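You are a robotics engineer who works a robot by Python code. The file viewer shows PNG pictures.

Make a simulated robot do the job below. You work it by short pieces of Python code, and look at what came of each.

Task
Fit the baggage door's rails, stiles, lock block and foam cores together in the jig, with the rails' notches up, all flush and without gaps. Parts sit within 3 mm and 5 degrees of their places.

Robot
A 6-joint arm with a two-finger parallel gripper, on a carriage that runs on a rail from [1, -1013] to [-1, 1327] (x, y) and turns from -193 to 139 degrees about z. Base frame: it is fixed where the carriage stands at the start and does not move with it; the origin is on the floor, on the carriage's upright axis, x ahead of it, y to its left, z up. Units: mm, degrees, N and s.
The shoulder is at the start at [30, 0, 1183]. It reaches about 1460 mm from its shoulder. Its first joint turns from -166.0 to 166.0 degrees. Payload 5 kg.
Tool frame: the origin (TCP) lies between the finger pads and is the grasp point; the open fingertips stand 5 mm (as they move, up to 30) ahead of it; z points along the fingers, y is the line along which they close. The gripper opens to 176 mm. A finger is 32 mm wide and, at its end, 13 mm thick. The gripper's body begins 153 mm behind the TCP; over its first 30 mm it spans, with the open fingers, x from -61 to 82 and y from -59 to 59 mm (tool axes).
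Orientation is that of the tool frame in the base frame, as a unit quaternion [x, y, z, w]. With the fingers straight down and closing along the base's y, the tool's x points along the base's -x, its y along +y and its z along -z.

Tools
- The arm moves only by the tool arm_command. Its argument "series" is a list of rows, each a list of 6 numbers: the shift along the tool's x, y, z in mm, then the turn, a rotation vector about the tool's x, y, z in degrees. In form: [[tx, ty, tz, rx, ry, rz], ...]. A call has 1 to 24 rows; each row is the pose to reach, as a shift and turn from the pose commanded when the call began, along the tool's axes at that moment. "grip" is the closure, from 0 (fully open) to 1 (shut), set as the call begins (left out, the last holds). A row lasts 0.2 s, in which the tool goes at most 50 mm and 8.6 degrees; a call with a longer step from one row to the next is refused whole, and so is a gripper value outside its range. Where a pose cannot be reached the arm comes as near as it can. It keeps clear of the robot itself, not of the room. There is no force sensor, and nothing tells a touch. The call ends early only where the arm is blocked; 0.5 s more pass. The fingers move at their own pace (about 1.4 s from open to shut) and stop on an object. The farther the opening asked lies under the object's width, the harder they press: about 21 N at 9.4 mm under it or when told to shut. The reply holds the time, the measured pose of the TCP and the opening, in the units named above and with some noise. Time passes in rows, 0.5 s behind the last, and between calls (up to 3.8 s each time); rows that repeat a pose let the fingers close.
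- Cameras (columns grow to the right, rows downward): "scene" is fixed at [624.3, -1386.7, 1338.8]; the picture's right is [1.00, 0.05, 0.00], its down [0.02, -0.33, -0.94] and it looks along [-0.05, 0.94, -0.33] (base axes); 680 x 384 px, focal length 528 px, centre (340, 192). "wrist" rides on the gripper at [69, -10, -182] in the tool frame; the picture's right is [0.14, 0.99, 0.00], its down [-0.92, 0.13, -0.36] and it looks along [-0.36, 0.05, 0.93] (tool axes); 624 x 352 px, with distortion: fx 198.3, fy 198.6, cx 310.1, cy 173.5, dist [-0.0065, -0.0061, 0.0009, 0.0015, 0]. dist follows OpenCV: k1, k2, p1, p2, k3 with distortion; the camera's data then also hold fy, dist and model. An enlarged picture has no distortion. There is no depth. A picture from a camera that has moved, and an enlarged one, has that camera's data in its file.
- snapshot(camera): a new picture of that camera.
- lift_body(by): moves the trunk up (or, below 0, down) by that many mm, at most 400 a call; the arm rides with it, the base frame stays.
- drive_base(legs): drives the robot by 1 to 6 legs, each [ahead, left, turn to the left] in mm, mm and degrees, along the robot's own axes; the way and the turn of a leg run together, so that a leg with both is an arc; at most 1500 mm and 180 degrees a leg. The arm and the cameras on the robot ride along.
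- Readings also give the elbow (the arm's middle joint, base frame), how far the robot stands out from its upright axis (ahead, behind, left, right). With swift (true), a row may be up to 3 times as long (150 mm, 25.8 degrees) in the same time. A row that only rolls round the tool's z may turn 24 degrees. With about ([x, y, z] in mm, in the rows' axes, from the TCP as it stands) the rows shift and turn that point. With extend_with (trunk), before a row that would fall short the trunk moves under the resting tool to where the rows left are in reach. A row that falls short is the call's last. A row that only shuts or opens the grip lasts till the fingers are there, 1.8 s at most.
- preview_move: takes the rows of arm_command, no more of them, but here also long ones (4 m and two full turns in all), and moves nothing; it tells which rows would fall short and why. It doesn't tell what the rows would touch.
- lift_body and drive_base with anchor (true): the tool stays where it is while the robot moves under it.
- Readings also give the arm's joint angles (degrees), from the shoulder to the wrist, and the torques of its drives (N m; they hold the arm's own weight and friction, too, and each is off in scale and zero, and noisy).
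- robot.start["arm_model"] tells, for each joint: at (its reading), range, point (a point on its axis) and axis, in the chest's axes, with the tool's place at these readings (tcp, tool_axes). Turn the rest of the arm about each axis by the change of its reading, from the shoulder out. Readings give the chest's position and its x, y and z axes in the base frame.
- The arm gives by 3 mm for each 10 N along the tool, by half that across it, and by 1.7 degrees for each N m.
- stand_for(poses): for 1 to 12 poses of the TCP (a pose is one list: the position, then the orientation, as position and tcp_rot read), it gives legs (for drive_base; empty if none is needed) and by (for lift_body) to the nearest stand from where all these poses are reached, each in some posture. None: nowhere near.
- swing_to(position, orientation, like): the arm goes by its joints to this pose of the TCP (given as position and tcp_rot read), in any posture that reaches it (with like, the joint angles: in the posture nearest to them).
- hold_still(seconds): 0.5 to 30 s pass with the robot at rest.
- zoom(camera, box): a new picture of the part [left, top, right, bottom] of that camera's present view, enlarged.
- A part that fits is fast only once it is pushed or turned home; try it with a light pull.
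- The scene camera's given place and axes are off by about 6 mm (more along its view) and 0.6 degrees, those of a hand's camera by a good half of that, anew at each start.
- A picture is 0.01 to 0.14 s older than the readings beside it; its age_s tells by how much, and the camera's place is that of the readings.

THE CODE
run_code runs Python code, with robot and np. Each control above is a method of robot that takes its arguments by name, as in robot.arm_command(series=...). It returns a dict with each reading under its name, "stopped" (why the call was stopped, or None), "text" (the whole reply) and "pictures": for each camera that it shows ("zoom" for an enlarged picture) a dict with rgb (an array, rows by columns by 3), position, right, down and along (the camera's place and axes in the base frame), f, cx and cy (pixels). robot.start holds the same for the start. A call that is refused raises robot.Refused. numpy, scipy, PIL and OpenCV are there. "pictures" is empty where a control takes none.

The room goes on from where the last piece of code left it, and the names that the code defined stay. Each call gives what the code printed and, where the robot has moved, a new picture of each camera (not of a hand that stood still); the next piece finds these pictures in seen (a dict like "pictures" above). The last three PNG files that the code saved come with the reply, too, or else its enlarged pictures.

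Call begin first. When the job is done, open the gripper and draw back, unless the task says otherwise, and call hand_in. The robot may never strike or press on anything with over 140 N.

Request:
begin()

```text
The code runs in /workdir/runs/start0.
time: 0.0
position: [530.3, -574.8, 1092.9]
tcp_rot: [0.001, 1.0, 0.0, 0.0]
grip_width: 176.2
joint angles: [49.0, 32.2, 0.0, 100.1, 0.0, 47.7, -49.0]
joint torques: [-0.19, -58.86, 0.94, -16.48, 0.23, 0.33, 0.52]
elbow: [283.6, -289.3, 1708.2]
trunk travel left (down, up): [-150.0, 200.0]
robot x, y, heading: [1.1, -0.6, 0.2]
stands out: [601.0, 247.0, 1557.0, 1243.0]
chest position: [-0.4, -0.6, 1183.3]
chest axes: [[1.0, 0.0, 0.0], [0.0, 1.0, 0.0], [0.0, 0.0, 1.0]]
at 0 s; pictures: scene, wrist
```

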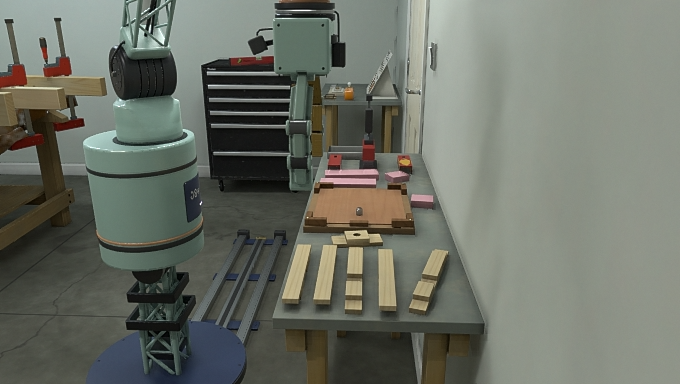

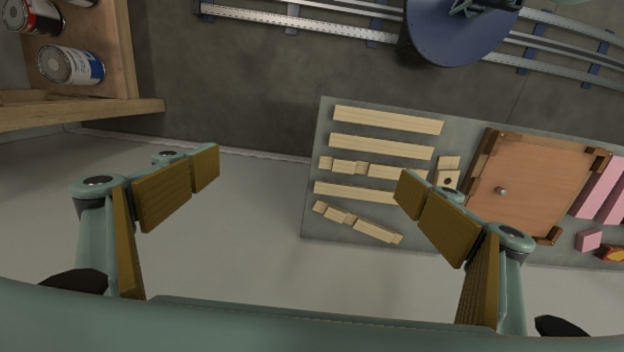

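```python
print(robot.start.keys())
print(robot.start['arm_model'])
for k,v in robot.start['pictures'].items():
    print(k,{a:b for a,b in v.items() if a!='rgb'})
from PIL import Image
r=robot.zoom(camera='scene',box=[270,220,490,340]); Image.fromarray(r['pictures']['zoom']['rgb']).save('a.png')
r=robot.zoom(camera='scene',box=[290,140,450,245]); Image.fromarray(r['pictures']['zoom']['rgb']).save('b.png')
print(r['text'])
print({a:b for a,b in r['pictures']['zoom'].items() if a!='rgb'}, r['pictures']['zoom']['rgb'].shape)
```

```text
dict_keys(['stopped', 'text', 'time', 'position', 'tcp_rot', 'grip_width', 'joint angles', 'joint torques', 'elbow', 'trunk travel left (down, up)', 'robot x, y, heading', 'stands out', 'chest position', 'chest axes', 'pictures', 'arm_model'])
{'at': [48.99, 32.2, 0.0, 100.06, 0.0, 47.74, -48.99], 'range': [[-164.0, 164.0], [-84.0, 118.0], [0.0, 0.0], [2.0, 147.0], [-164.0, 164.0], [-115.0, 115.0], [-172.0, 172.0]], 'point': [[30.0, 0.0, -178.0], [30.0, 0.0, 0.0], [98.2, -78.4, 164.9], [282.2, -290.0, 525.7], [375.1, -396.9, 457.7], [530.5, -575.5, 242.6], [530.4, -575.5, 172.6]], 'axis': [[0.0, 0.0, -1.0], [0.7546, 0.6562, 0.0], [0.0, 0.0, 0.0], [0.7546, 0.6562, 0.0], [0.4856, -0.5585, -0.6725], [0.7546, 0.6562, 0.0], [-0.0001, 0.0, -1.0]], 'slides': [False, False, False, False, False, False, False], 'tcp': [530.4, -575.5, -90.4], 'tool_axes': [[-1.0, -0.0001, 0.0001], [-0.0001, 1.0, 0.0], [-0.0001, 0.0, -1.0]]}
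scene {'position': array([  624.3, -1386.7,  1338.8]), 'right': array([0.9987, 0.0514, 0.    ]), 'down': array([ 0.0171, -0.3314, -0.9433]), 'along': array([-0.0485,  0.9421, -0.3319]), 'f': 527.5, 'cx': 340.0, 'cy': 192.0, 'age_s': 0.074}
wrist {'position': array([ 462.9, -585.5, 1274.2]), 'right': array([-1.398e-01,  9.902e-01, -3.000e-04]), 'down': array([0.9232, 0.1305, 0.3616]), 'along': array([ 0.3581,  0.0502, -0.9323]), 'f': 198.3, 'cx': 310.1, 'cy': 173.5, 'fy': 198.6, 'dist': array([-0.0065, -0.0061,  0.0009,  0.0015,  0.    ]), 'model': 'radial', 'age_s': 0.037}
3.66 times; it has an f, cx and cy of its own
{'position': array([  624.3, -1386.7,  1338.8]), 'right': array([0.9987, 0.0514, 0.    ]), 'down': array([ 0.0171, -0.3314, -0.9433]), 'along': array([-0.0485,  0.9421, -0.3319]), 'f': 1929.2, 'cx': 230.3, 'cy': 190.2, 'age_s': 0.074} (384, 680, 3)
at 0 s; pictures: a.png, b.png
```

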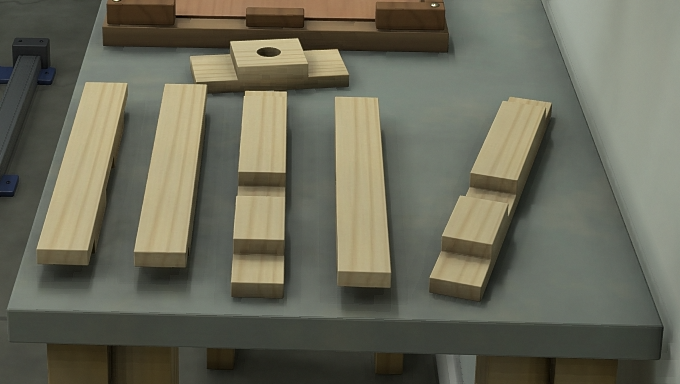

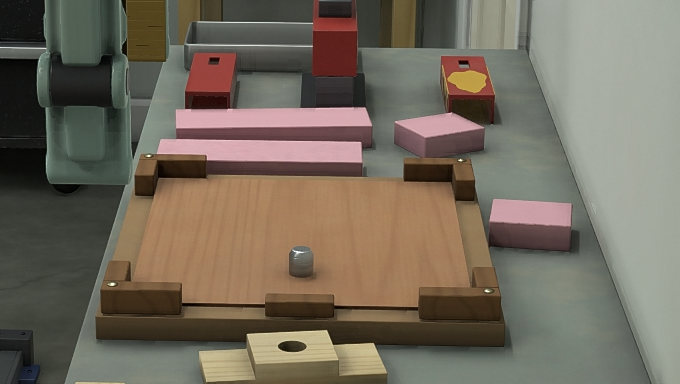

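```python
import cv2
from scipy.spatial.transform import Rotation as Rot
np.set_printoptions(precision=1,suppress=True,linewidth=150)
def ray(p,u,v):
    if 'dist' in p and p.get('dist') is not None:
        K=np.array([[p['f'],0,p['cx']],[0,p.get('fy',p['f']),p['cy']],[0,0,1]])
        x,y=cv2.undistortPoints(np.array([[[u,v]]],float),K,np.array(p['dist'],float))[0,0]
    else:
        x,y=(u-p['cx'])/p['f'],(v-p['cy'])/p.get('fy',p['f'])
    d=np.array(p['right'])*x+np.array(p['down'])*y+np.array(p['along'])
    return np.array(p['position'],float),d/np.linalg.norm(d)
def onz(p,u,v,z):
    o,d=ray(p,u,v); return o+d*(z-o[2])/d[2]
def tri(*obs):
    A=np.zeros((3,3));b=np.zeros(3);rs=[]
    for p,u,v in obs:
        o,d=ray(p,u,v);M=np.eye(3)-np.outer(d,d);A+=M;b+=M@o;rs.append((o,M))
    X=np.linalg.solve(A,b)
    return X,[round(float(np.linalg.norm(M@(X-o))),1) for o,M in rs]
def proj(p,X):
    X=np.atleast_2d(X)-np.array(p['position'])
    c=np.stack([X@np.array(p['right']),X@np.array(p['down']),X@np.array(p['along'])],1)
    if p.get('dist') is not None:
        K=np.array([[p['f'],0,p['cx']],[0,p.get('fy',p['f']),p['cy']],[0,0,1]])
        return cv2.projectPoints(c,np.zeros(3),np.zeros(3),K,np.array(p['dist'],float))[0][:,0]
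    return np.stack([c[:,0]/c[:,2]*p['f']+p['cx'],c[:,1]/c[:,2]*p.get('fy',p['f'])+p['cy']],1)
S=robot.start['pictures']['scene'];W=robot.start['pictures']['wrist']
print(tri((S,273,319),(W,321,97)))
print(tri((S,484,324),(W,301,236)))
print(tri((S,359,209),(W,502,191)))
print(tri((S,283,299),(W,335,106)))
print(tri((S,298,245),(W,443,121)))
```

```text
(array([ 459.8, -561.7,  799.9]), [0.5, 0.5])
(array([ 841.1, -559.2,  800.9]), [0.5, 0.5])
(array([609. , -86. , 834.9]), [1.7, 1.7])
(array([ 473.9, -530. ,  823.2]), [0.3, 0.3])
(array([ 470.8, -284.4,  819.1]), [0.4, 0.4])
at 0 s; pictures: none, as the robot has not moved
```

```python
R0=np.array([[-1,0,0],[0,1,0],[0,0,-1.]])
def Rz(a): return Rot.from_euler('z',a,degrees=True).as_matrix()
def Rx(a): return Rot.from_euler('x',a,degrees=True).as_matrix()
def Ry(a): return Rot.from_euler('y',a,degrees=True).as_matrix()
def Rd(yaw): return Rz(yaw)@R0
st={'p':np.array(robot.start['position'],float),'R':Rot.from_quat(robot.start['tcp_rot']).as_matrix(),'last':robot.start}
st['p']=np.array([530.4,-575.5,1092.9]);st['R']=R0.copy()
def meas(r): return np.array(r['position'],float),Rot.from_quat(r['tcp_rot']).as_matrix()
def rep(r):
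    p,R=meas(r)
    e=Rot.from_matrix(R@st['R'].T).as_rotvec(degrees=True)
    print('t',r['time'],'pos',p,'err',p-st['p'],'rerr',np.round(e,2).tolist(),'w',r['grip_width'],'stop',r['stopped'])
def rows_for(poses):
    p0,Rr=st['p'],st['R']
    return [list(map(float,Rr.T@(p-p0)))+list(map(float,Rot.from_matrix(Rr.T@R).as_rotvec(degrees=True))) for p,R in poses]
def interp(p0,Ra,p1,Rb,step,astep):
    rv=Rot.from_matrix(Ra.T@Rb).as_rotvec()
    n=int(max(1,np.ceil(np.linalg.norm(p1-p0)/step),np.ceil(np.degrees(np.linalg.norm(rv))/astep)))
    return [(p0+(p1-p0)*i/n,Ra@Rot.from_rotvec(rv*i/n).as_matrix()) for i in range(1,n+1)]
def run(poses,grip=None,quiet=False):
    r=None
    while poses:
        ch,poses=poses[:24],poses[24:]
        kw={} if grip is None else {'grip':float(grip)}
        r=robot.arm_command(series=rows_for(ch),**kw)
        st['p'],st['R']=ch[-1][0].copy(),ch[-1][1].copy();st['last']=r
        if r['stopped']:
            print('STOPPED',r['text']); rep(r); raise RuntimeError('stopped')
    if not quiet: rep(r)
    return r
def move(p=None,R=None,step=40,astep=7,grip=None,hold=0,quiet=False):
    p=st['p'] if p is None else np.array(p,float); R=st['R'] if R is None else R
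    ps=interp(st['p'],st['R'],p,R,step,astep); ps+=[ps[-1]]*hold
    return run(ps,grip,quiet)
def rel(d,**k): return move(st['p']+np.array(d,float),**k)
def gripw(w,hold=4,quiet=False):
    return run([(st['p'],st['R'])]*hold,grip=float(np.clip(1-w/176.,0,1)),quiet=quiet)
def save(p,name,scale=1):
    im=Image.fromarray(p['rgb'] if isinstance(p,dict) else p)
    if scale!=1: im=im.resize((int(im.width*scale),int(im.height*scale)),Image.LANCZOS)
    im.save(name)
def snap(c='wrist'): return robot.snapshot(camera=c)['pictures'][c]
def zoom(c,box,name=None,scale=1):
    p=robot.zoom(camera=c,box=[float(b) for b in box])['pictures']['zoom']
    if name: save(p,name,scale)
    return p
r=move([640,-400,1030],R0)
print(r['text'])
V1=r['pictures']['wrist'];save(V1,'a.png',2)
```

```text
t 1.7 pos [ 639.4 -400.1 1029.1] err [-0.6 -0.1 -0.9] rerr [-0.46, 0.46, 0.0] w 176.2 stop None
time: 1.7
position: [639.4, -400.1, 1029.1]
tcp_rot: [0.0, 1.0, -0.004, -0.004]
grip_width: 176.2
joint angles: [33.0, 33.6, 0.0, 107.2, -1.0, 39.2, -32.1]
joint torques: [-2.25, -57.58, 1.39, -14.11, -0.35, 0.21, 0.68]
elbow: [362.6, -212.2, 1696.0]
joints allow a turn about the tool's z of: [200.0, -140.0]
trunk travel left (down, up): [-150.0, 200.0]
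robot x, y, heading: [1.1, -0.6, 0.2]
stands out: [714.0, 247.0, 1557.0, 1243.0]
chest position: [-0.8, -0.8, 1183.3]
chest axes: [[1.0, -0.0002, 0.0003], [0.0002, 1.0, 0.0002], [-0.0003, -0.0002, 1.0]]
Traceback (most recent call last):
  File "code3", line 50, in <module>
    V1=r['pictures']['wrist'];save(V1,'a.png',2)
       ~~~~~~~~~~~~~^^^^^^^^^
KeyError: 'wrist'
at 2 s; pictures: scene, wrist
```

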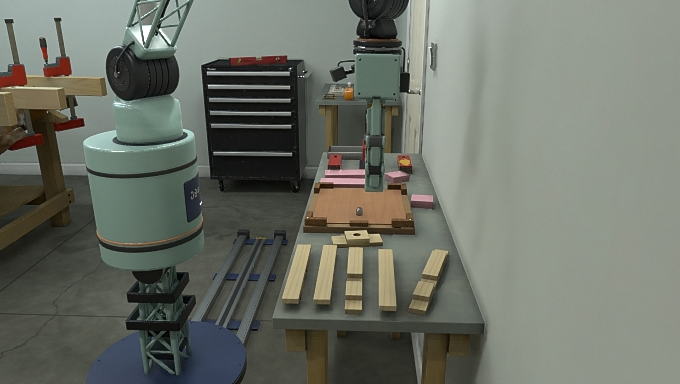

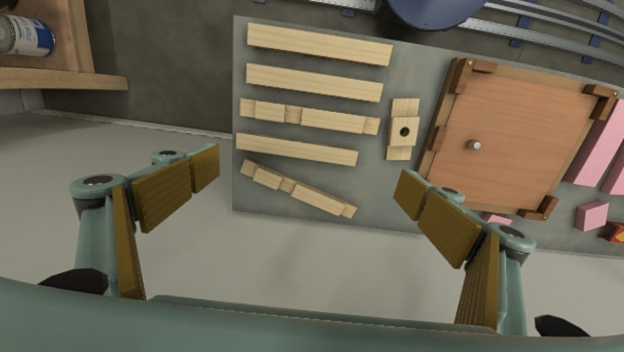

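```python
V1=snap()
Z1=zoom('wrist',[220,5,430,230],'a.png',2)
Z2=zoom('wrist',[380,40,624,240],'b.png',2)
print(Z1['rgb'].shape,{a:b for a,b in Z1.items() if a!='rgb'})
```

```text
(350, 624, 3) {'position': array([ 572. , -408.3, 1211.8]), 'right': array([-0.1,  1. , -0. ]), 'down': array([0.9, 0.1, 0.4]), 'along': array([ 0.4,  0. , -0.9]), 'f': 305.2, 'cx': 289.1, 'cy': 263.1, 'age_s': 0.03}
at 2 s; pictures: a.png, b.png
```

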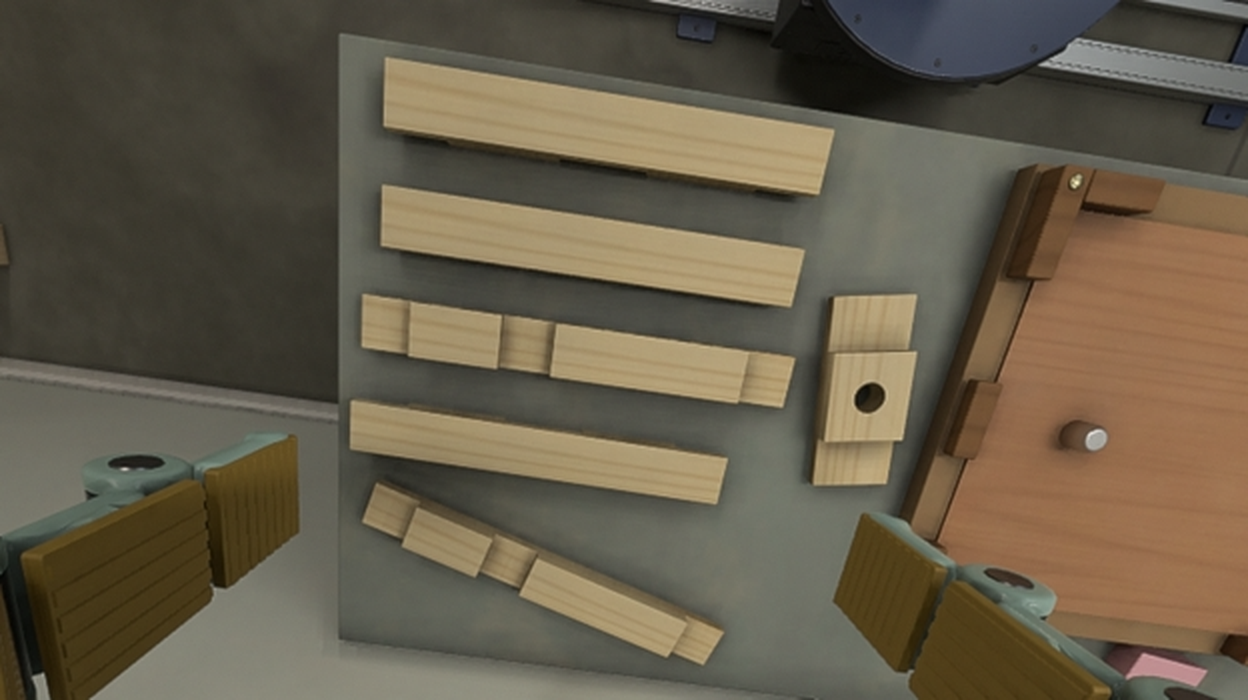

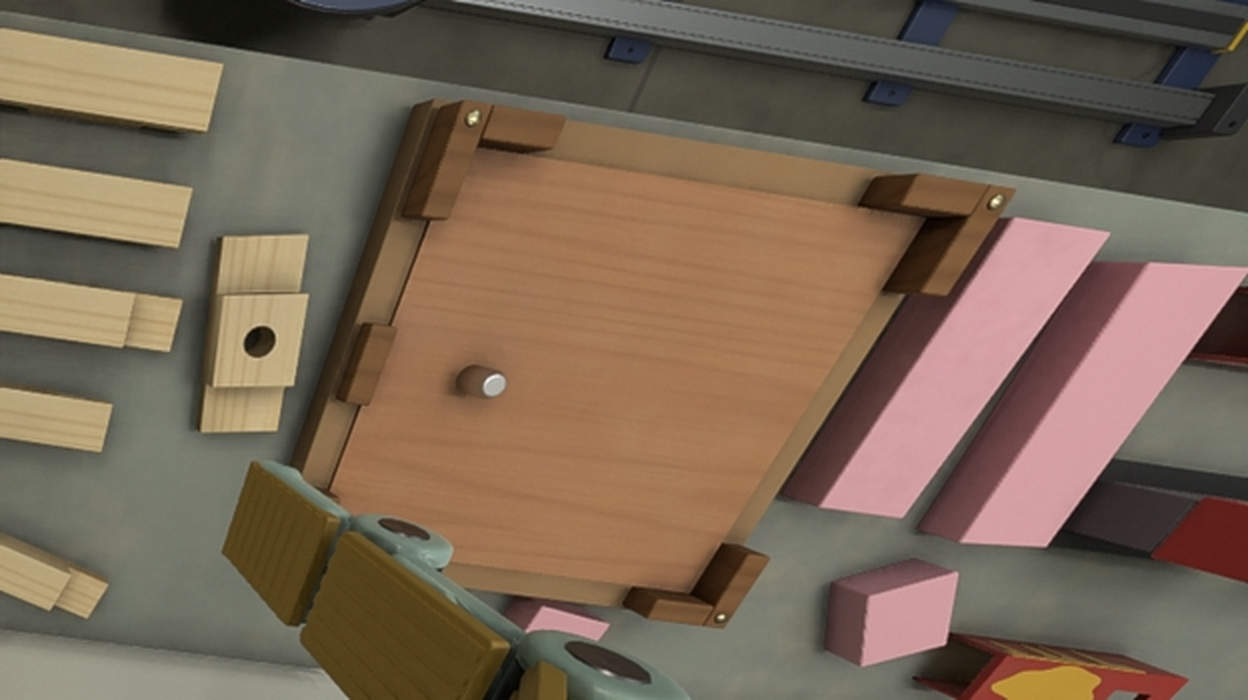

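```python
np.set_printoptions(precision=4,suppress=True,linewidth=150)
for i in range(5):
    r=robot.snapshot(camera='wrist');p=r['pictures']['wrist']
    print(p['position'],p['right'],p['along'],r.get('position'),r.get('tcp_rot'))
print(r['text'],r.keys())
for i in range(5):
    r=robot.hold_still(seconds=0.5)
    print(r['position'],r['tcp_rot'],r['joint angles'])
p=snap();print(p['position'],p['right'],p['along'])
import time
```

```text
[ 572.  -408.3 1211.8] [-0.1383  0.9904 -0.0067] [ 0.3531  0.043  -0.9346] None None
[ 572.  -408.3 1211.8] [-0.1383  0.9904 -0.0067] [ 0.3531  0.043  -0.9346] None None
[ 572.  -408.3 1211.8] [-0.1383  0.9904 -0.0067] [ 0.3531  0.043  -0.9346] None None
[ 572.  -408.3 1211.8] [-0.1383  0.9904 -0.0067] [ 0.3531  0.043  -0.9346] None None
[ 572.  -408.3 1211.8] [-0.1383  0.9904 -0.0067] [ 0.3531  0.043  -0.9346] None None
taken dict_keys(['stopped', 'text', 'taken', 'pictures'])
[639.4, -400.0, 1029.0] [0.0, 1.0, 0.0, 0.0] [33.3, 33.6, 0.0, 107.2, -0.1, 39.2, -33.2]
[639.5, -400.1, 1029.1] [0.0, 1.0, 0.0, 0.0] [33.3, 33.6, 0.0, 107.2, 0.0, 39.2, -33.3]
[639.5, -400.1, 1029.1] [0.0, 1.0, 0.0, 0.0] [33.3, 33.6, 0.0, 107.2, 0.0, 39.2, -33.3]
[639.5, -400.1, 1029.1] [0.0, 1.0, 0.0, 0.0] [33.3, 33.6, 0.0, 107.2, 0.0, 39.2, -33.3]
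[639.5, -400.1, 1029.1] [0.0, 1.0, 0.0, 0.0] [33.3, 33.6, 0.0, 107.2, 0.0, 39.2, -33.3]
[ 571.9 -408.5 1212.7] [-0.1384  0.9904  0.0003] [ 0.3585  0.0504 -0.9322]
at 4 s; pictures: scene, wrist
```

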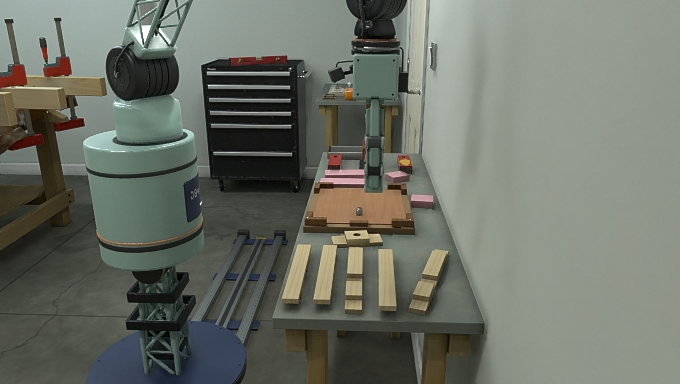

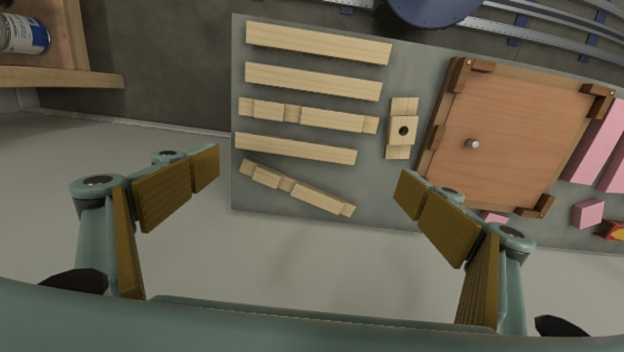

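```python
np.set_printoptions(precision=2,suppress=True,linewidth=150)
def settle(s=0.8):
    r=robot.hold_still(seconds=s);st['last']=r;return r
def hires(box=(0,0,624,300),k=3.0,cam='wrist'):
    """stitch zoom tiles to one pinhole picture"""
    base=snap(cam);H,Wd=base['rgb'].shape[:2]
    tw,th=Wd/k,H/k
    nx=int(np.ceil((box[2]-box[0]-tw)/(tw*0.9)-1e-6))+1;ny=int(np.ceil((box[3]-box[1]-th)/(th*0.9)-1e-6))+1
    nx=max(nx,1);ny=max(ny,1)
    xs=np.linspace(box[0],max(box[0],box[2]-tw),nx);ys=np.linspace(box[1],max(box[1],box[3]-th),ny)
    T=[zoom(cam,[x,y,min(x+tw,Wd),min(y+th,H)]) for y in ys for x in xs]
    f=T[0]['f']
    x0=min(-t['cx']/t['f'] for t in T)*f;x1=max((t['rgb'].shape[1]-t['cx'])/t['f'] for t in T)*f
    y0=min(-t['cy']/t['f'] for t in T)*f;y1=max((t['rgb'].shape[0]-t['cy'])/t['f'] for t in T)*f
    w,h=int(x1-x0),int(y1-y0);acc=np.zeros((h,w,3),np.float32);ws=np.zeros((h,w),np.float32)
    for t in T:
        s=f/t['f'];M=np.array([[s,0,-x0-s*t['cx']],[0,s,-y0-s*t['cy']]])
        hh,ww=t['rgb'].shape[:2]
        wt=np.minimum.outer(np.minimum(np.arange(hh),np.arange(hh)[::-1]),np.minimum(np.arange(ww),np.arange(ww)[::-1])).astype(np.float32).clip(0,12)**2
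        a=cv2.warpAffine(t['rgb'].astype(np.float32),M,(w,h),flags=cv2.INTER_CUBIC,borderMode=cv2.BORDER_REPLICATE);b=cv2.warpAffine(wt,M,(w,h))
        acc+=a*b[...,None];ws+=b
    rgb=(acc/np.maximum(ws,1e-6)[...,None]).clip(0,255).astype(np.uint8)
    t=T[0]
    v=dict(rgb=rgb,f=f,cx=-x0,cy=-y0,position=np.array(t['position']),right=np.array(t['right']),down=np.array(t['down']),along=np.array(t['along']),tiles=[(t['f'],t['cx'],t['cy']) for t in T])
    v['tcp']=meas(st['last']);v['raw']=(v['position'].copy(),np.stack([v['right'],v['down'],v['along']],1))
    return v
views={}
move([640,0,1030],R0);settle()
t0=time.time();views['j0']=hires((100,0,560,280));print(time.time()-t0,views['j0']['rgb'].shape,views['j0']['tiles'])
save(views['j0'],'a.png')
```

```text
t 6.7 pos [ 638.     0.8 1027. ] err [-2.   0.8 -3. ] rerr [-1.03, 0.0, 0.0] w 176.2 stop None
10.849220991134644 (819, 1368, 3) [(553.2, 622.5, 506.9), (578.1, 253.8, 514.0), (542.3, -106.9, 503.8), (577.6, 629.6, 276.0), (588.8, 252.9, 275.2), (573.8, -121.4, 276.2), (578.1, 629.9, 32.8), (590.4, 252.9, 32.2), (573.3, -121.0, 33.2)]
at 7 s; pictures: scene, wrist, a.png
```

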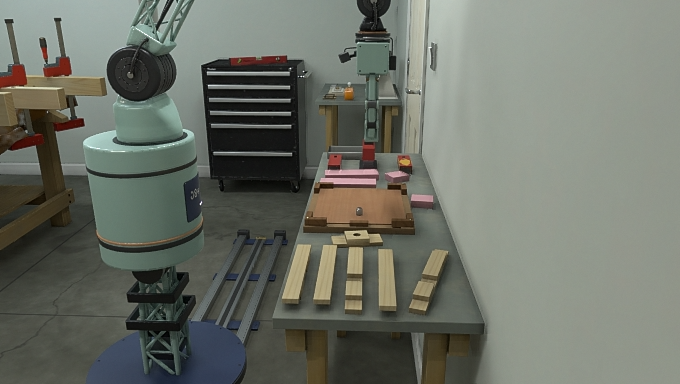

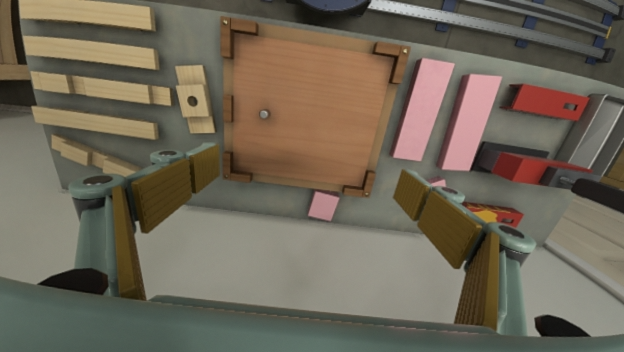

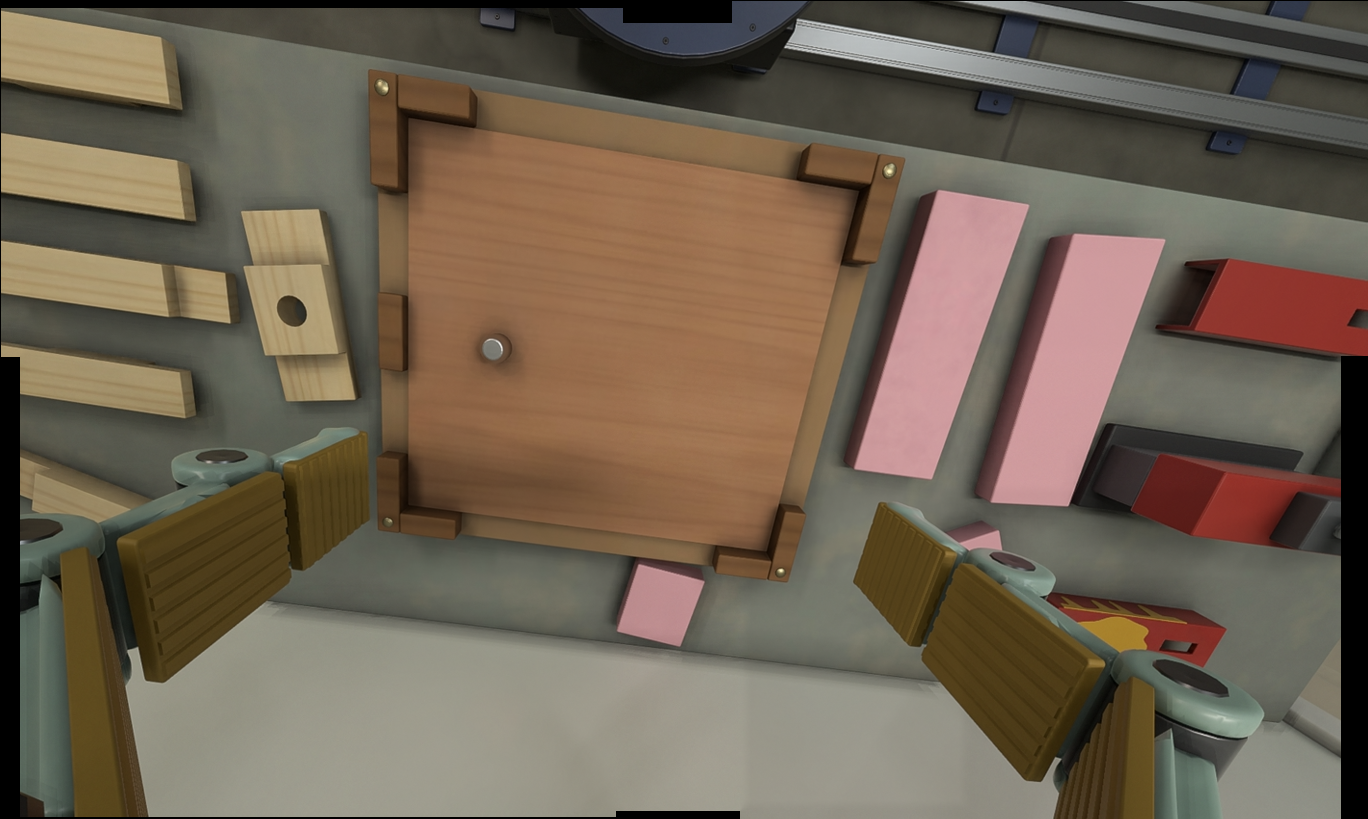

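```python
for nm,p,yaw in [('j1',[620,0,1010],80),('j2',[620,-20,1010],-80),('j3',[620,-20,950],0)]:
    move(p,Rd(yaw),astep=8);settle(1.0);rep(st['last'])
    views[nm]=hires((100,0,560,240))
save(views['j1'],'a.png');save(views['j2'],'b.png');save(views['j3'],'c.png')
```

```text
t 10.1 pos [ 620.3    0.7 1010.4] err [0.3 0.7 0.4] rerr [-0.09, -0.07, 0.18] w 176.2 stop None
t 11.1 pos [ 620.7    0.7 1010. ] err [0.7 0.7 0. ] rerr [0.0, 0.0, -0.07] w 176.2 stop None
t 15.6 pos [ 621.4  -19.4 1008.3] err [ 1.4  0.6 -1.7] rerr [0.01, -0.16, -0.18] w 176.2 stop None
t 16.6 pos [ 621.3  -19.4 1008.3] err [ 1.3  0.6 -1.7] rerr [-0.16, -0.01, 0.23] w 176.2 stop None
t 19.2 pos [619.1 -20.  950.1] err [-0.9  0.   0.1] rerr [0.11, 0.23, 0.46] w 176.2 stop None
t 20.2 pos [619.3 -20.2 950. ] err [-0.7 -0.2  0. ] rerr [0.11, 0.0, 0.11] w 176.2 stop None
at 20 s; pictures: scene, wrist, a.png, b.png, c.png
```

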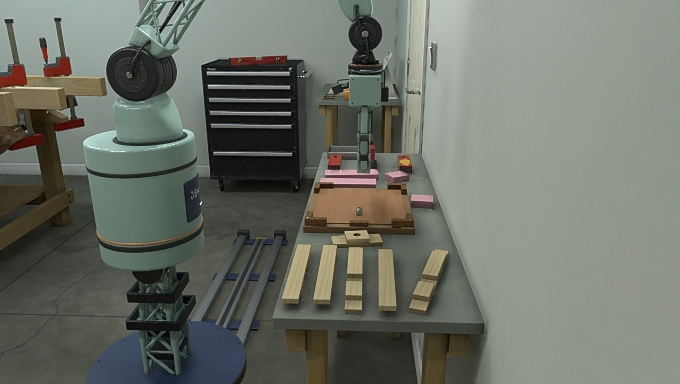

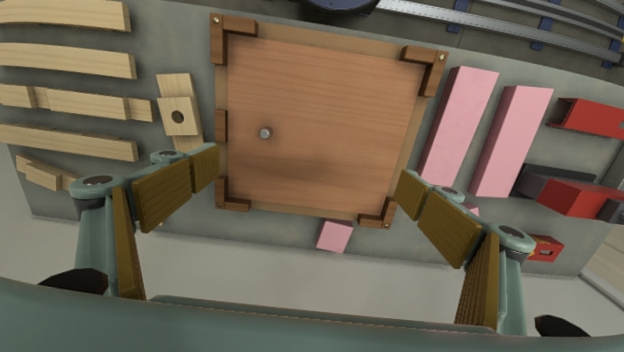

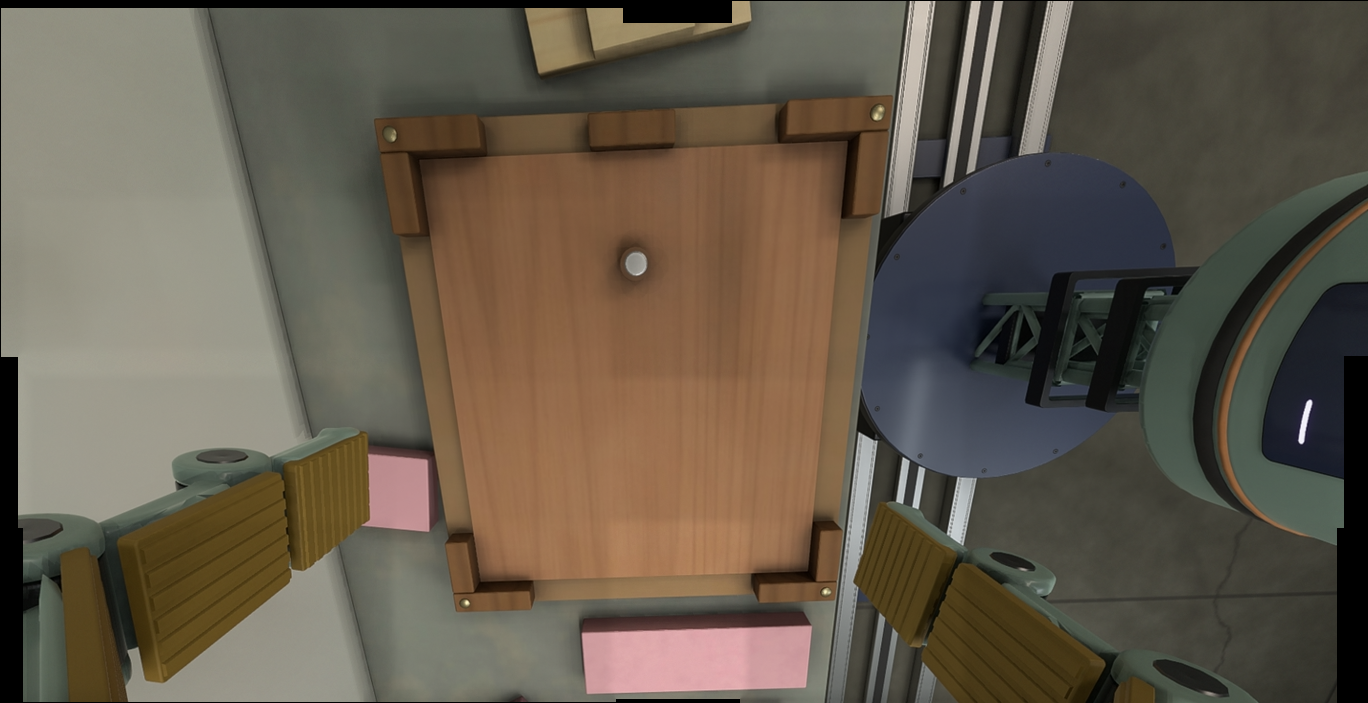

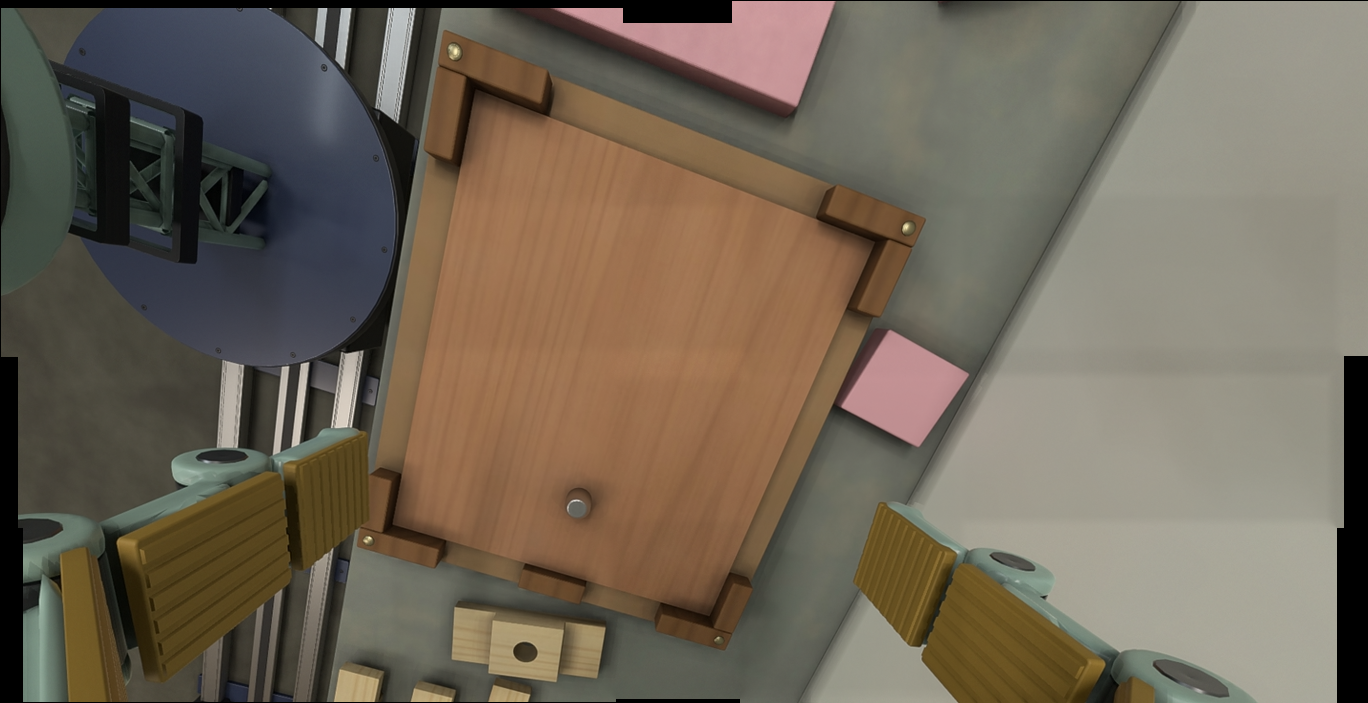

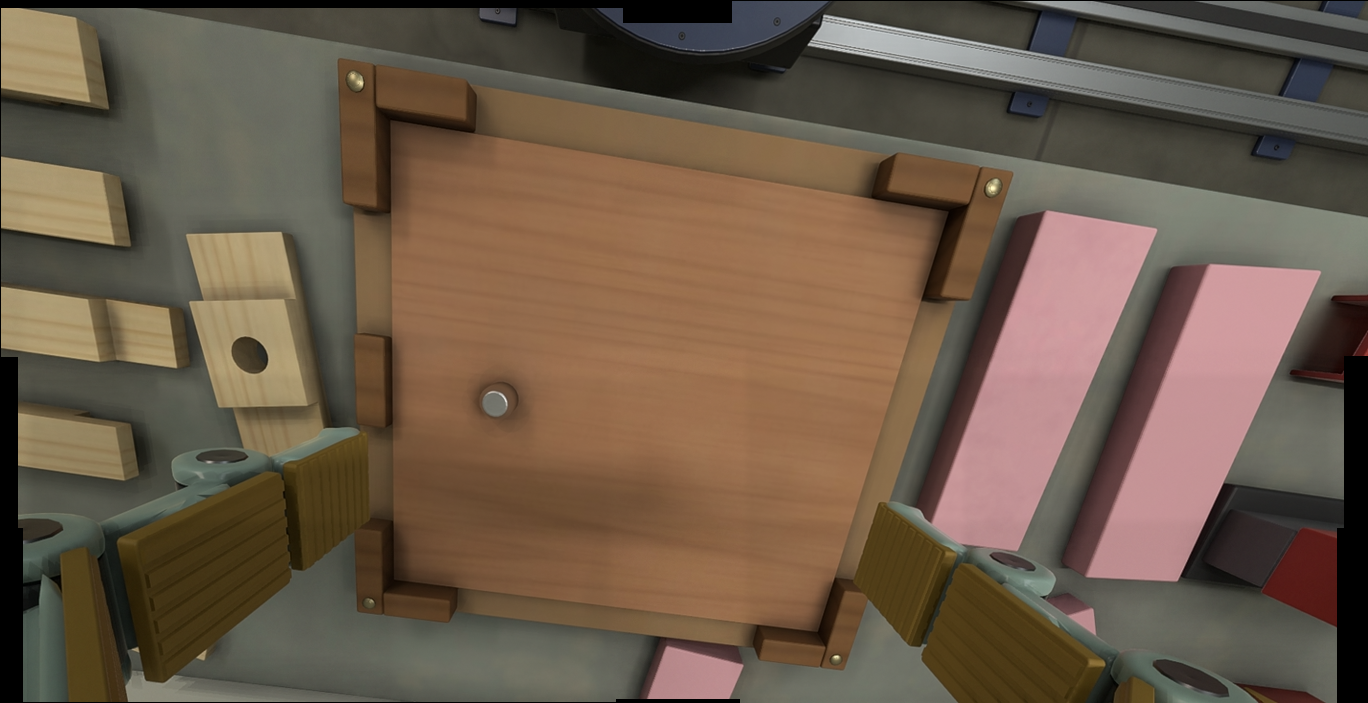

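```python
pts={'j0':dict(A=(382,87),B=(889,170),C=(780,572),D=(388,521),P=(492,349)),
'j1':dict(A=(877,112),B=(826,592),C=(465,603),D=(390,134),P=(636,263)),
'j2':dict(A=(369,540),B=(454,51),C=(908,228),D=(718,639),P=(577,507)),
'j3':dict(A=(355,81),B=(993,187),C=(836,659),D=(370,602),P=(495,403))}
from scipy import ndimage as ndi
def crop(v,u,w,r=20,s=6):
    M=np.array([[s,0,-(u-r)*s],[0,s,-(w-r)*s]],float)
    return cv2.warpAffine(v['rgb'],M,(2*r*s,2*r*s),flags=cv2.INTER_CUBIC)
rows=[];ref={}
for k in pts:
    row=[];ref[k]={}
    for n,(u,w) in pts[k].items():
        c=crop(views[k],u,w).astype(float)
        if n=='P': m=(c[...,2]>0.9*c[...,0])&(c[...,2]>0.85*c[114:126,114:126,2].mean())
        else:
            q=c[...,1]/(c[...,0]+1);m=q>0.79
            yy,xx=np.mgrid[:240,:240];m&=(yy-120)**2+(xx-120)**2<(12*6)**2
        m=ndi.binary_opening(m,iterations=2);l,_=ndi.label(m);m=ndi.binary_fill_holes(l==l[120,120])
        cy,cx=ndi.center_of_mass(m);ref[k][n]=(u-20+cx/6,w-20+cy/6)
        c=c.astype(np.uint8).copy();c[m^ndi.binary_erosion(m)]=(0,255,255);row.append(c)
    rows.append(np.hstack(row))
save(np.vstack(rows),'a.png')
for n in 'ABCDP': print(n,tri(*[(views[k],*ref[k][n]) for k in pts]))
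```

```text
A (array([ 482.23, -154.11,  845.46]), [0.3, 0.1, 0.7, 1.0])
B (array([482.37, 129.94, 846.8 ]), [0.7, 0.6, 0.9, 0.6])
C (array([740.01, 131.15, 844.31]), [0.4, 0.4, 0.9, 0.9])
D (array([ 740.05, -154.88,  843.98]), [0.2, 0.2, 1.0, 1.0])
P (array([610.71, -86.96, 845.71]), [0.3, 0.3, 0.7, 0.9])
at 20 s; pictures: a.png
```

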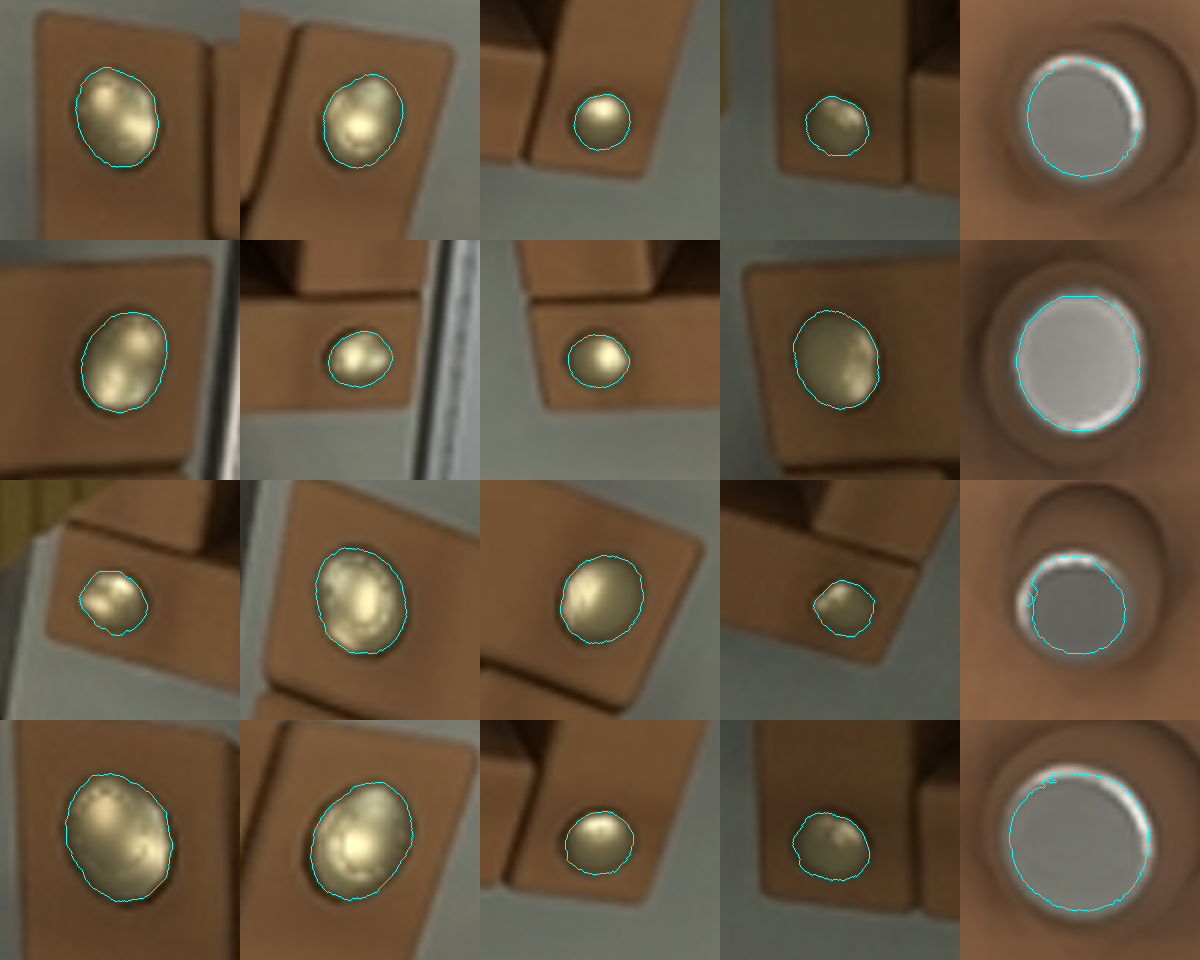

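```python
X0={n:tri(*[(views[k],*ref[k][n]) for k in pts])[0] for n in 'ABCDP'}
def blob(v,u,w,n):
    c=crop(v,u,w).astype(float)
    if n=='P': m=(c[...,2]>0.88*c[...,0])
    else:
        q=c[...,1]/(c[...,0]+1);m=q>0.79
        yy,xx=np.mgrid[:240,:240];m&=(yy-120)**2+(xx-120)**2<(13*6)**2
    m=ndi.binary_opening(m,iterations=2);l,_=ndi.label(m)
    if l[120,120]==0: return None,c.astype(np.uint8)
    m=ndi.binary_fill_holes(l==l[120,120])
    cy,cx=ndi.center_of_mass(m);c=c.astype(np.uint8).copy();c[m^ndi.binary_erosion(m)]=(0,255,255)
    return (u-20+cx/6,w-20+cy/6),c
rows=[]
for nm,p,R in [('j4',[640,-30,980],Ry(20)@Rd(0)),('j5',[620,-100,1000],Rx(25)@Rd(0)),('j6',[620,60,1020],Rx(-22)@Rd(0))]:
    move(p,R,astep=8);settle(1.2);rep(st['last'])
    v=views[nm]=hires((100,0,560,240));ref[nm]={};row=[]
    for n in 'ABCDP':
        u,w=proj(v,X0[n])[0];b,c=blob(v,u,w,n);row.append(c)
        if b: ref[nm][n]=b
    rows.append(np.hstack(row))
save(np.vstack(rows),'a.png');save(views['j4'],'b.png');save(views['j6'],'c.png')
```

```text
t 21.2 pos [639.8 -28.8 979.8] err [-0.2  1.2 -0.2] rerr [0.0, -0.08, 0.0] w 176.2 stop None
t 22.4 pos [639.6 -29.1 979.5] err [-0.4  0.9 -0.5] rerr [-0.11, -0.08, 0.02] w 176.2 stop None
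t 23.6 pos [ 619.5  -99.  1000. ] err [-0.5  1.   0. ] rerr [0.41, -0.36, 0.04] w 176.2 stop None
t 24.8 pos [ 619.3  -99.  1000. ] err [-0.7  1.   0. ] rerr [-0.04, -0.16, 0.2] w 176.2 stop None
t 26.5 pos [ 619.4   60.7 1019.1] err [-0.6  0.7 -0.9] rerr [-0.26, -0.34, 0.07] w 176.2 stop None
t 27.7 pos [ 619.2   60.3 1018.7] err [-0.8  0.3 -1.3] rerr [0.1, -0.13, -0.09] w 176.2 stop None
at 28 s; pictures: scene, wrist, a.png, b.png, c.png
```

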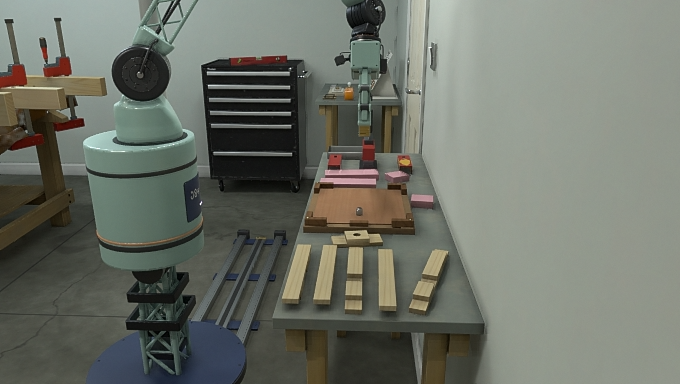

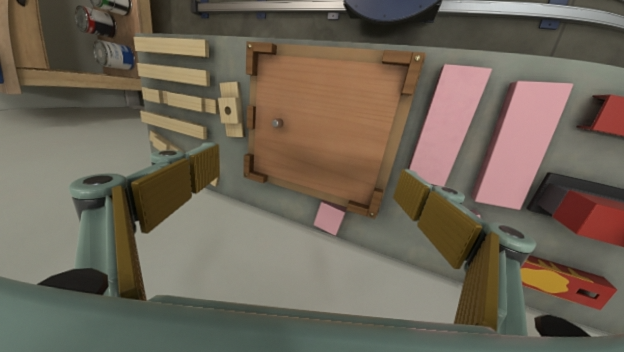

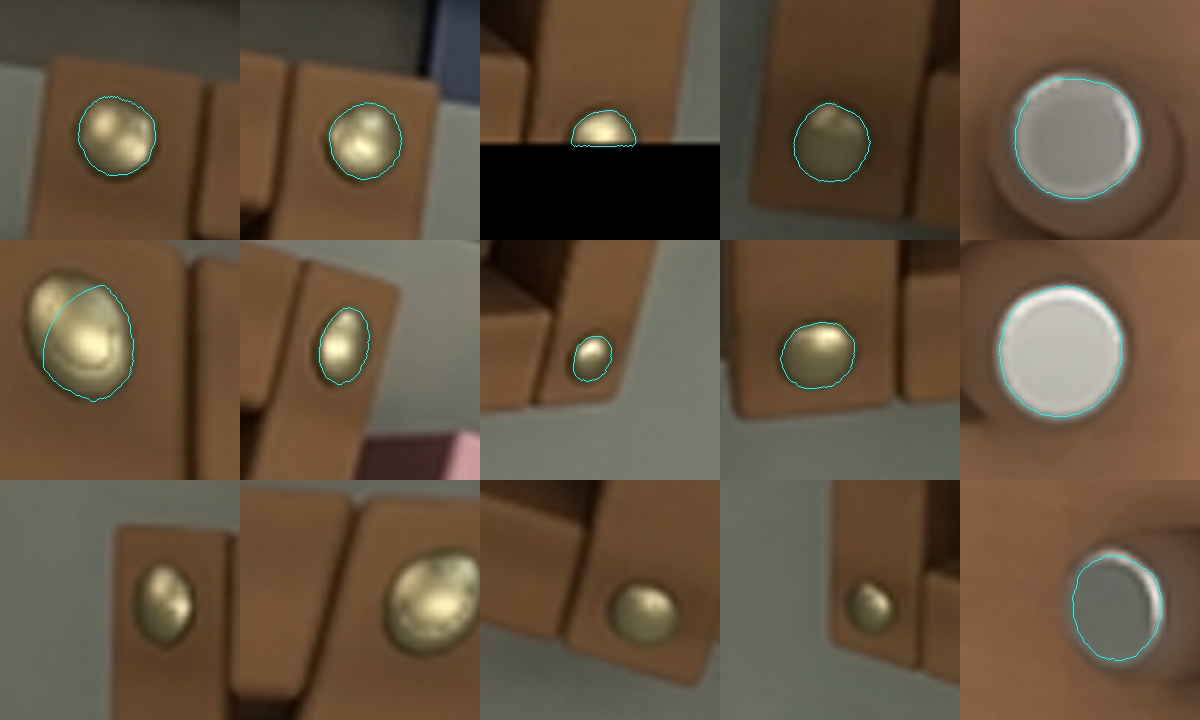

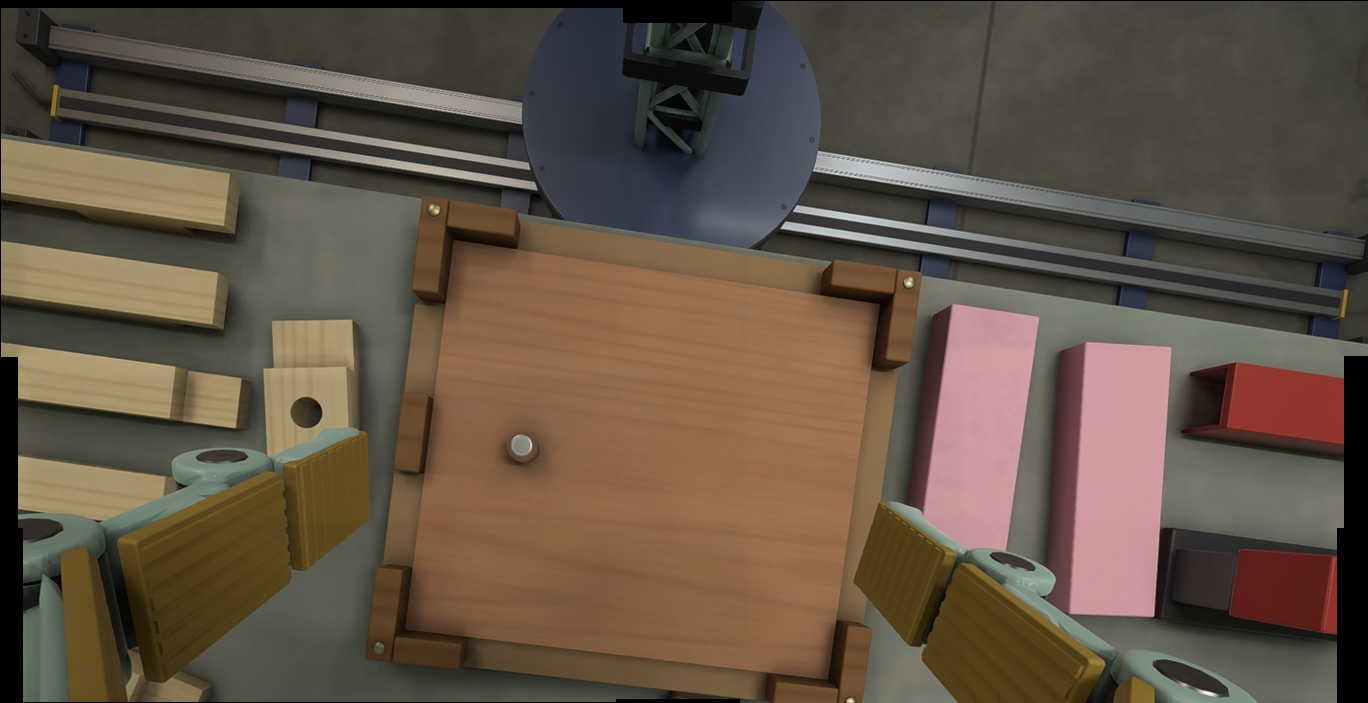

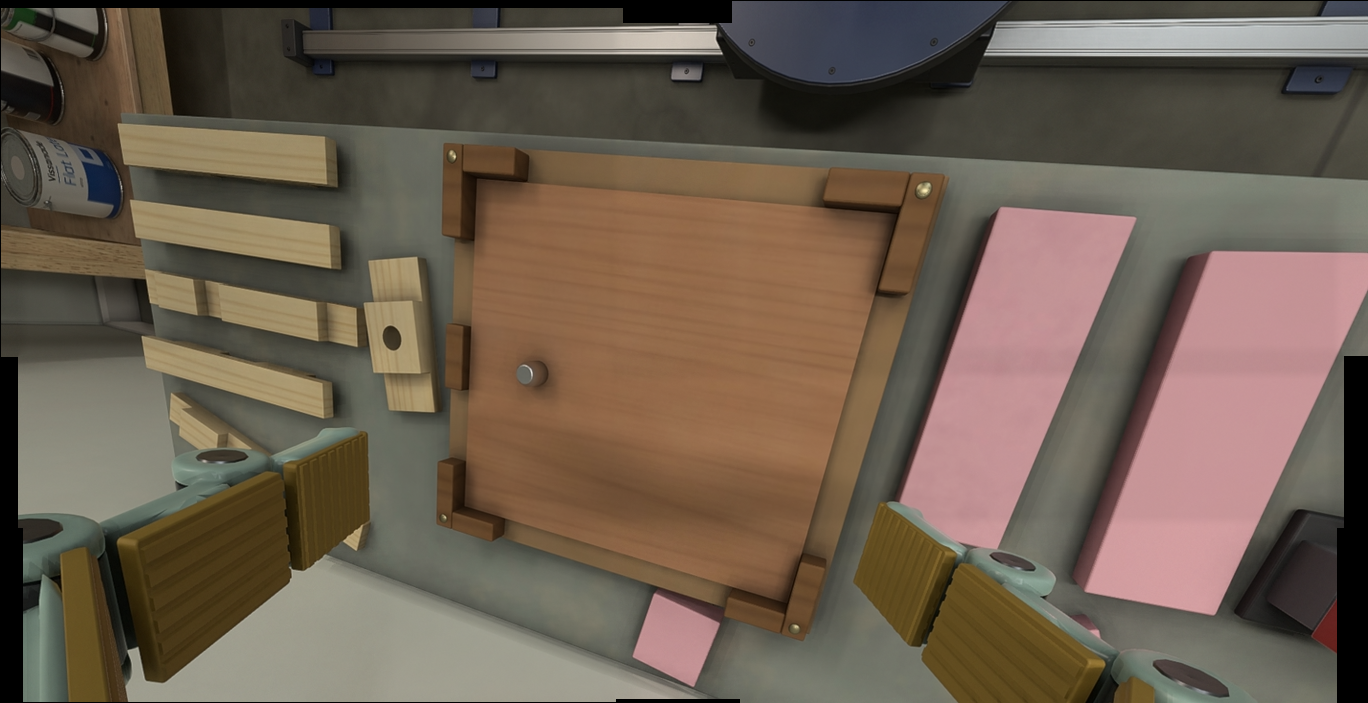

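```python
ref['j4'].pop('C',None)
for k,d in {'j6':dict(A=(452,156),B=(923,190),C=(794,628),D=(443,517),P=(526,374))}.items():
    for n,(u,w) in d.items(): ref[k][n]=blob(views[k],u,w,n)[0]
u,w=ref['j5']['A'];ref['j5']['A']=blob(views['j5'],u-2,w-2,'A')[0]
from scipy.optimize import least_squares
HE=np.zeros(6)
def corr(v,he=None):
    he=HE if he is None else he
    if 'raw' not in v: v['raw']=(np.array(v['position'],float),np.stack([v['right'],v['down'],v['along']],1))
    p,C=v['raw'];C2=C@Rot.from_rotvec(he[3:],degrees=True).as_matrix()
    o=dict(v);o.update(position=p+C@he[:3],right=C2[:,0],down=C2[:,1],along=C2[:,2]);return o
def res(x):
    he=x[:6];X=dict(zip('ABCDP',x[6:].reshape(5,3)));out=[]
    for k in ref:
        v=corr(views[k],he)
        for n in ref[k]: out+=list(proj(v,X[n])[0]-ref[k][n])
    return np.array(out+list(he[:3]/10)+list(he[3:]/1))
s=least_squares(res,np.r_[np.zeros(6),np.concatenate([X0[n] for n in 'ABCDP'])])
print(s.x[:6]);print(s.x[6:].reshape(5,3));print(np.sqrt(np.mean(s.fun[:-6]**2)));print(s.fun[:-6])
print(np.sqrt(np.diag(np.linalg.inv(s.jac.T@s.jac)))[:9]*0.5)
HE=s.x[:6].copy()
```

```text
[ 0.66 -0.51  3.62  0.25 -0.21  0.05]
[[ 479.95 -155.79  837.69]
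 [ 480.17  133.08  836.77]
 [ 741.74  132.55  836.04]
 [ 741.12 -156.66  836.86]
 [ 610.4   -87.69  838.82]]
1.0978054611319954
[ 2.06  0.35  1.64  1.08  0.6   0.74  0.98  0.58  1.42  0.7   1.79 -0.49  2.07  0.33  1.28  0.29  1.14  0.18  1.49 -0.05 -0.28 -0.87  0.18 -2.76
  0.78 -1.75  0.8  -0.26  0.3  -0.75 -0.77  0.06 -0.95 -0.1  -0.8   0.25 -0.85  0.6  -0.66  0.17  1.41  1.21 -0.73  0.74  1.52 -0.76  0.97  0.24
 -1.02  0.69 -1.54  0.74 -1.39  0.85 -1.56  0.97 -1.27  0.58 -1.49 -0.3  -1.9  -0.2  -2.36 -0.87 -1.56 -1.3  -1.17 -0.21]
[0.48 0.4  0.82 0.06 0.08 0.11 0.46 0.47 0.39]
at 28 s; pictures: none, as the robot has not moved
```

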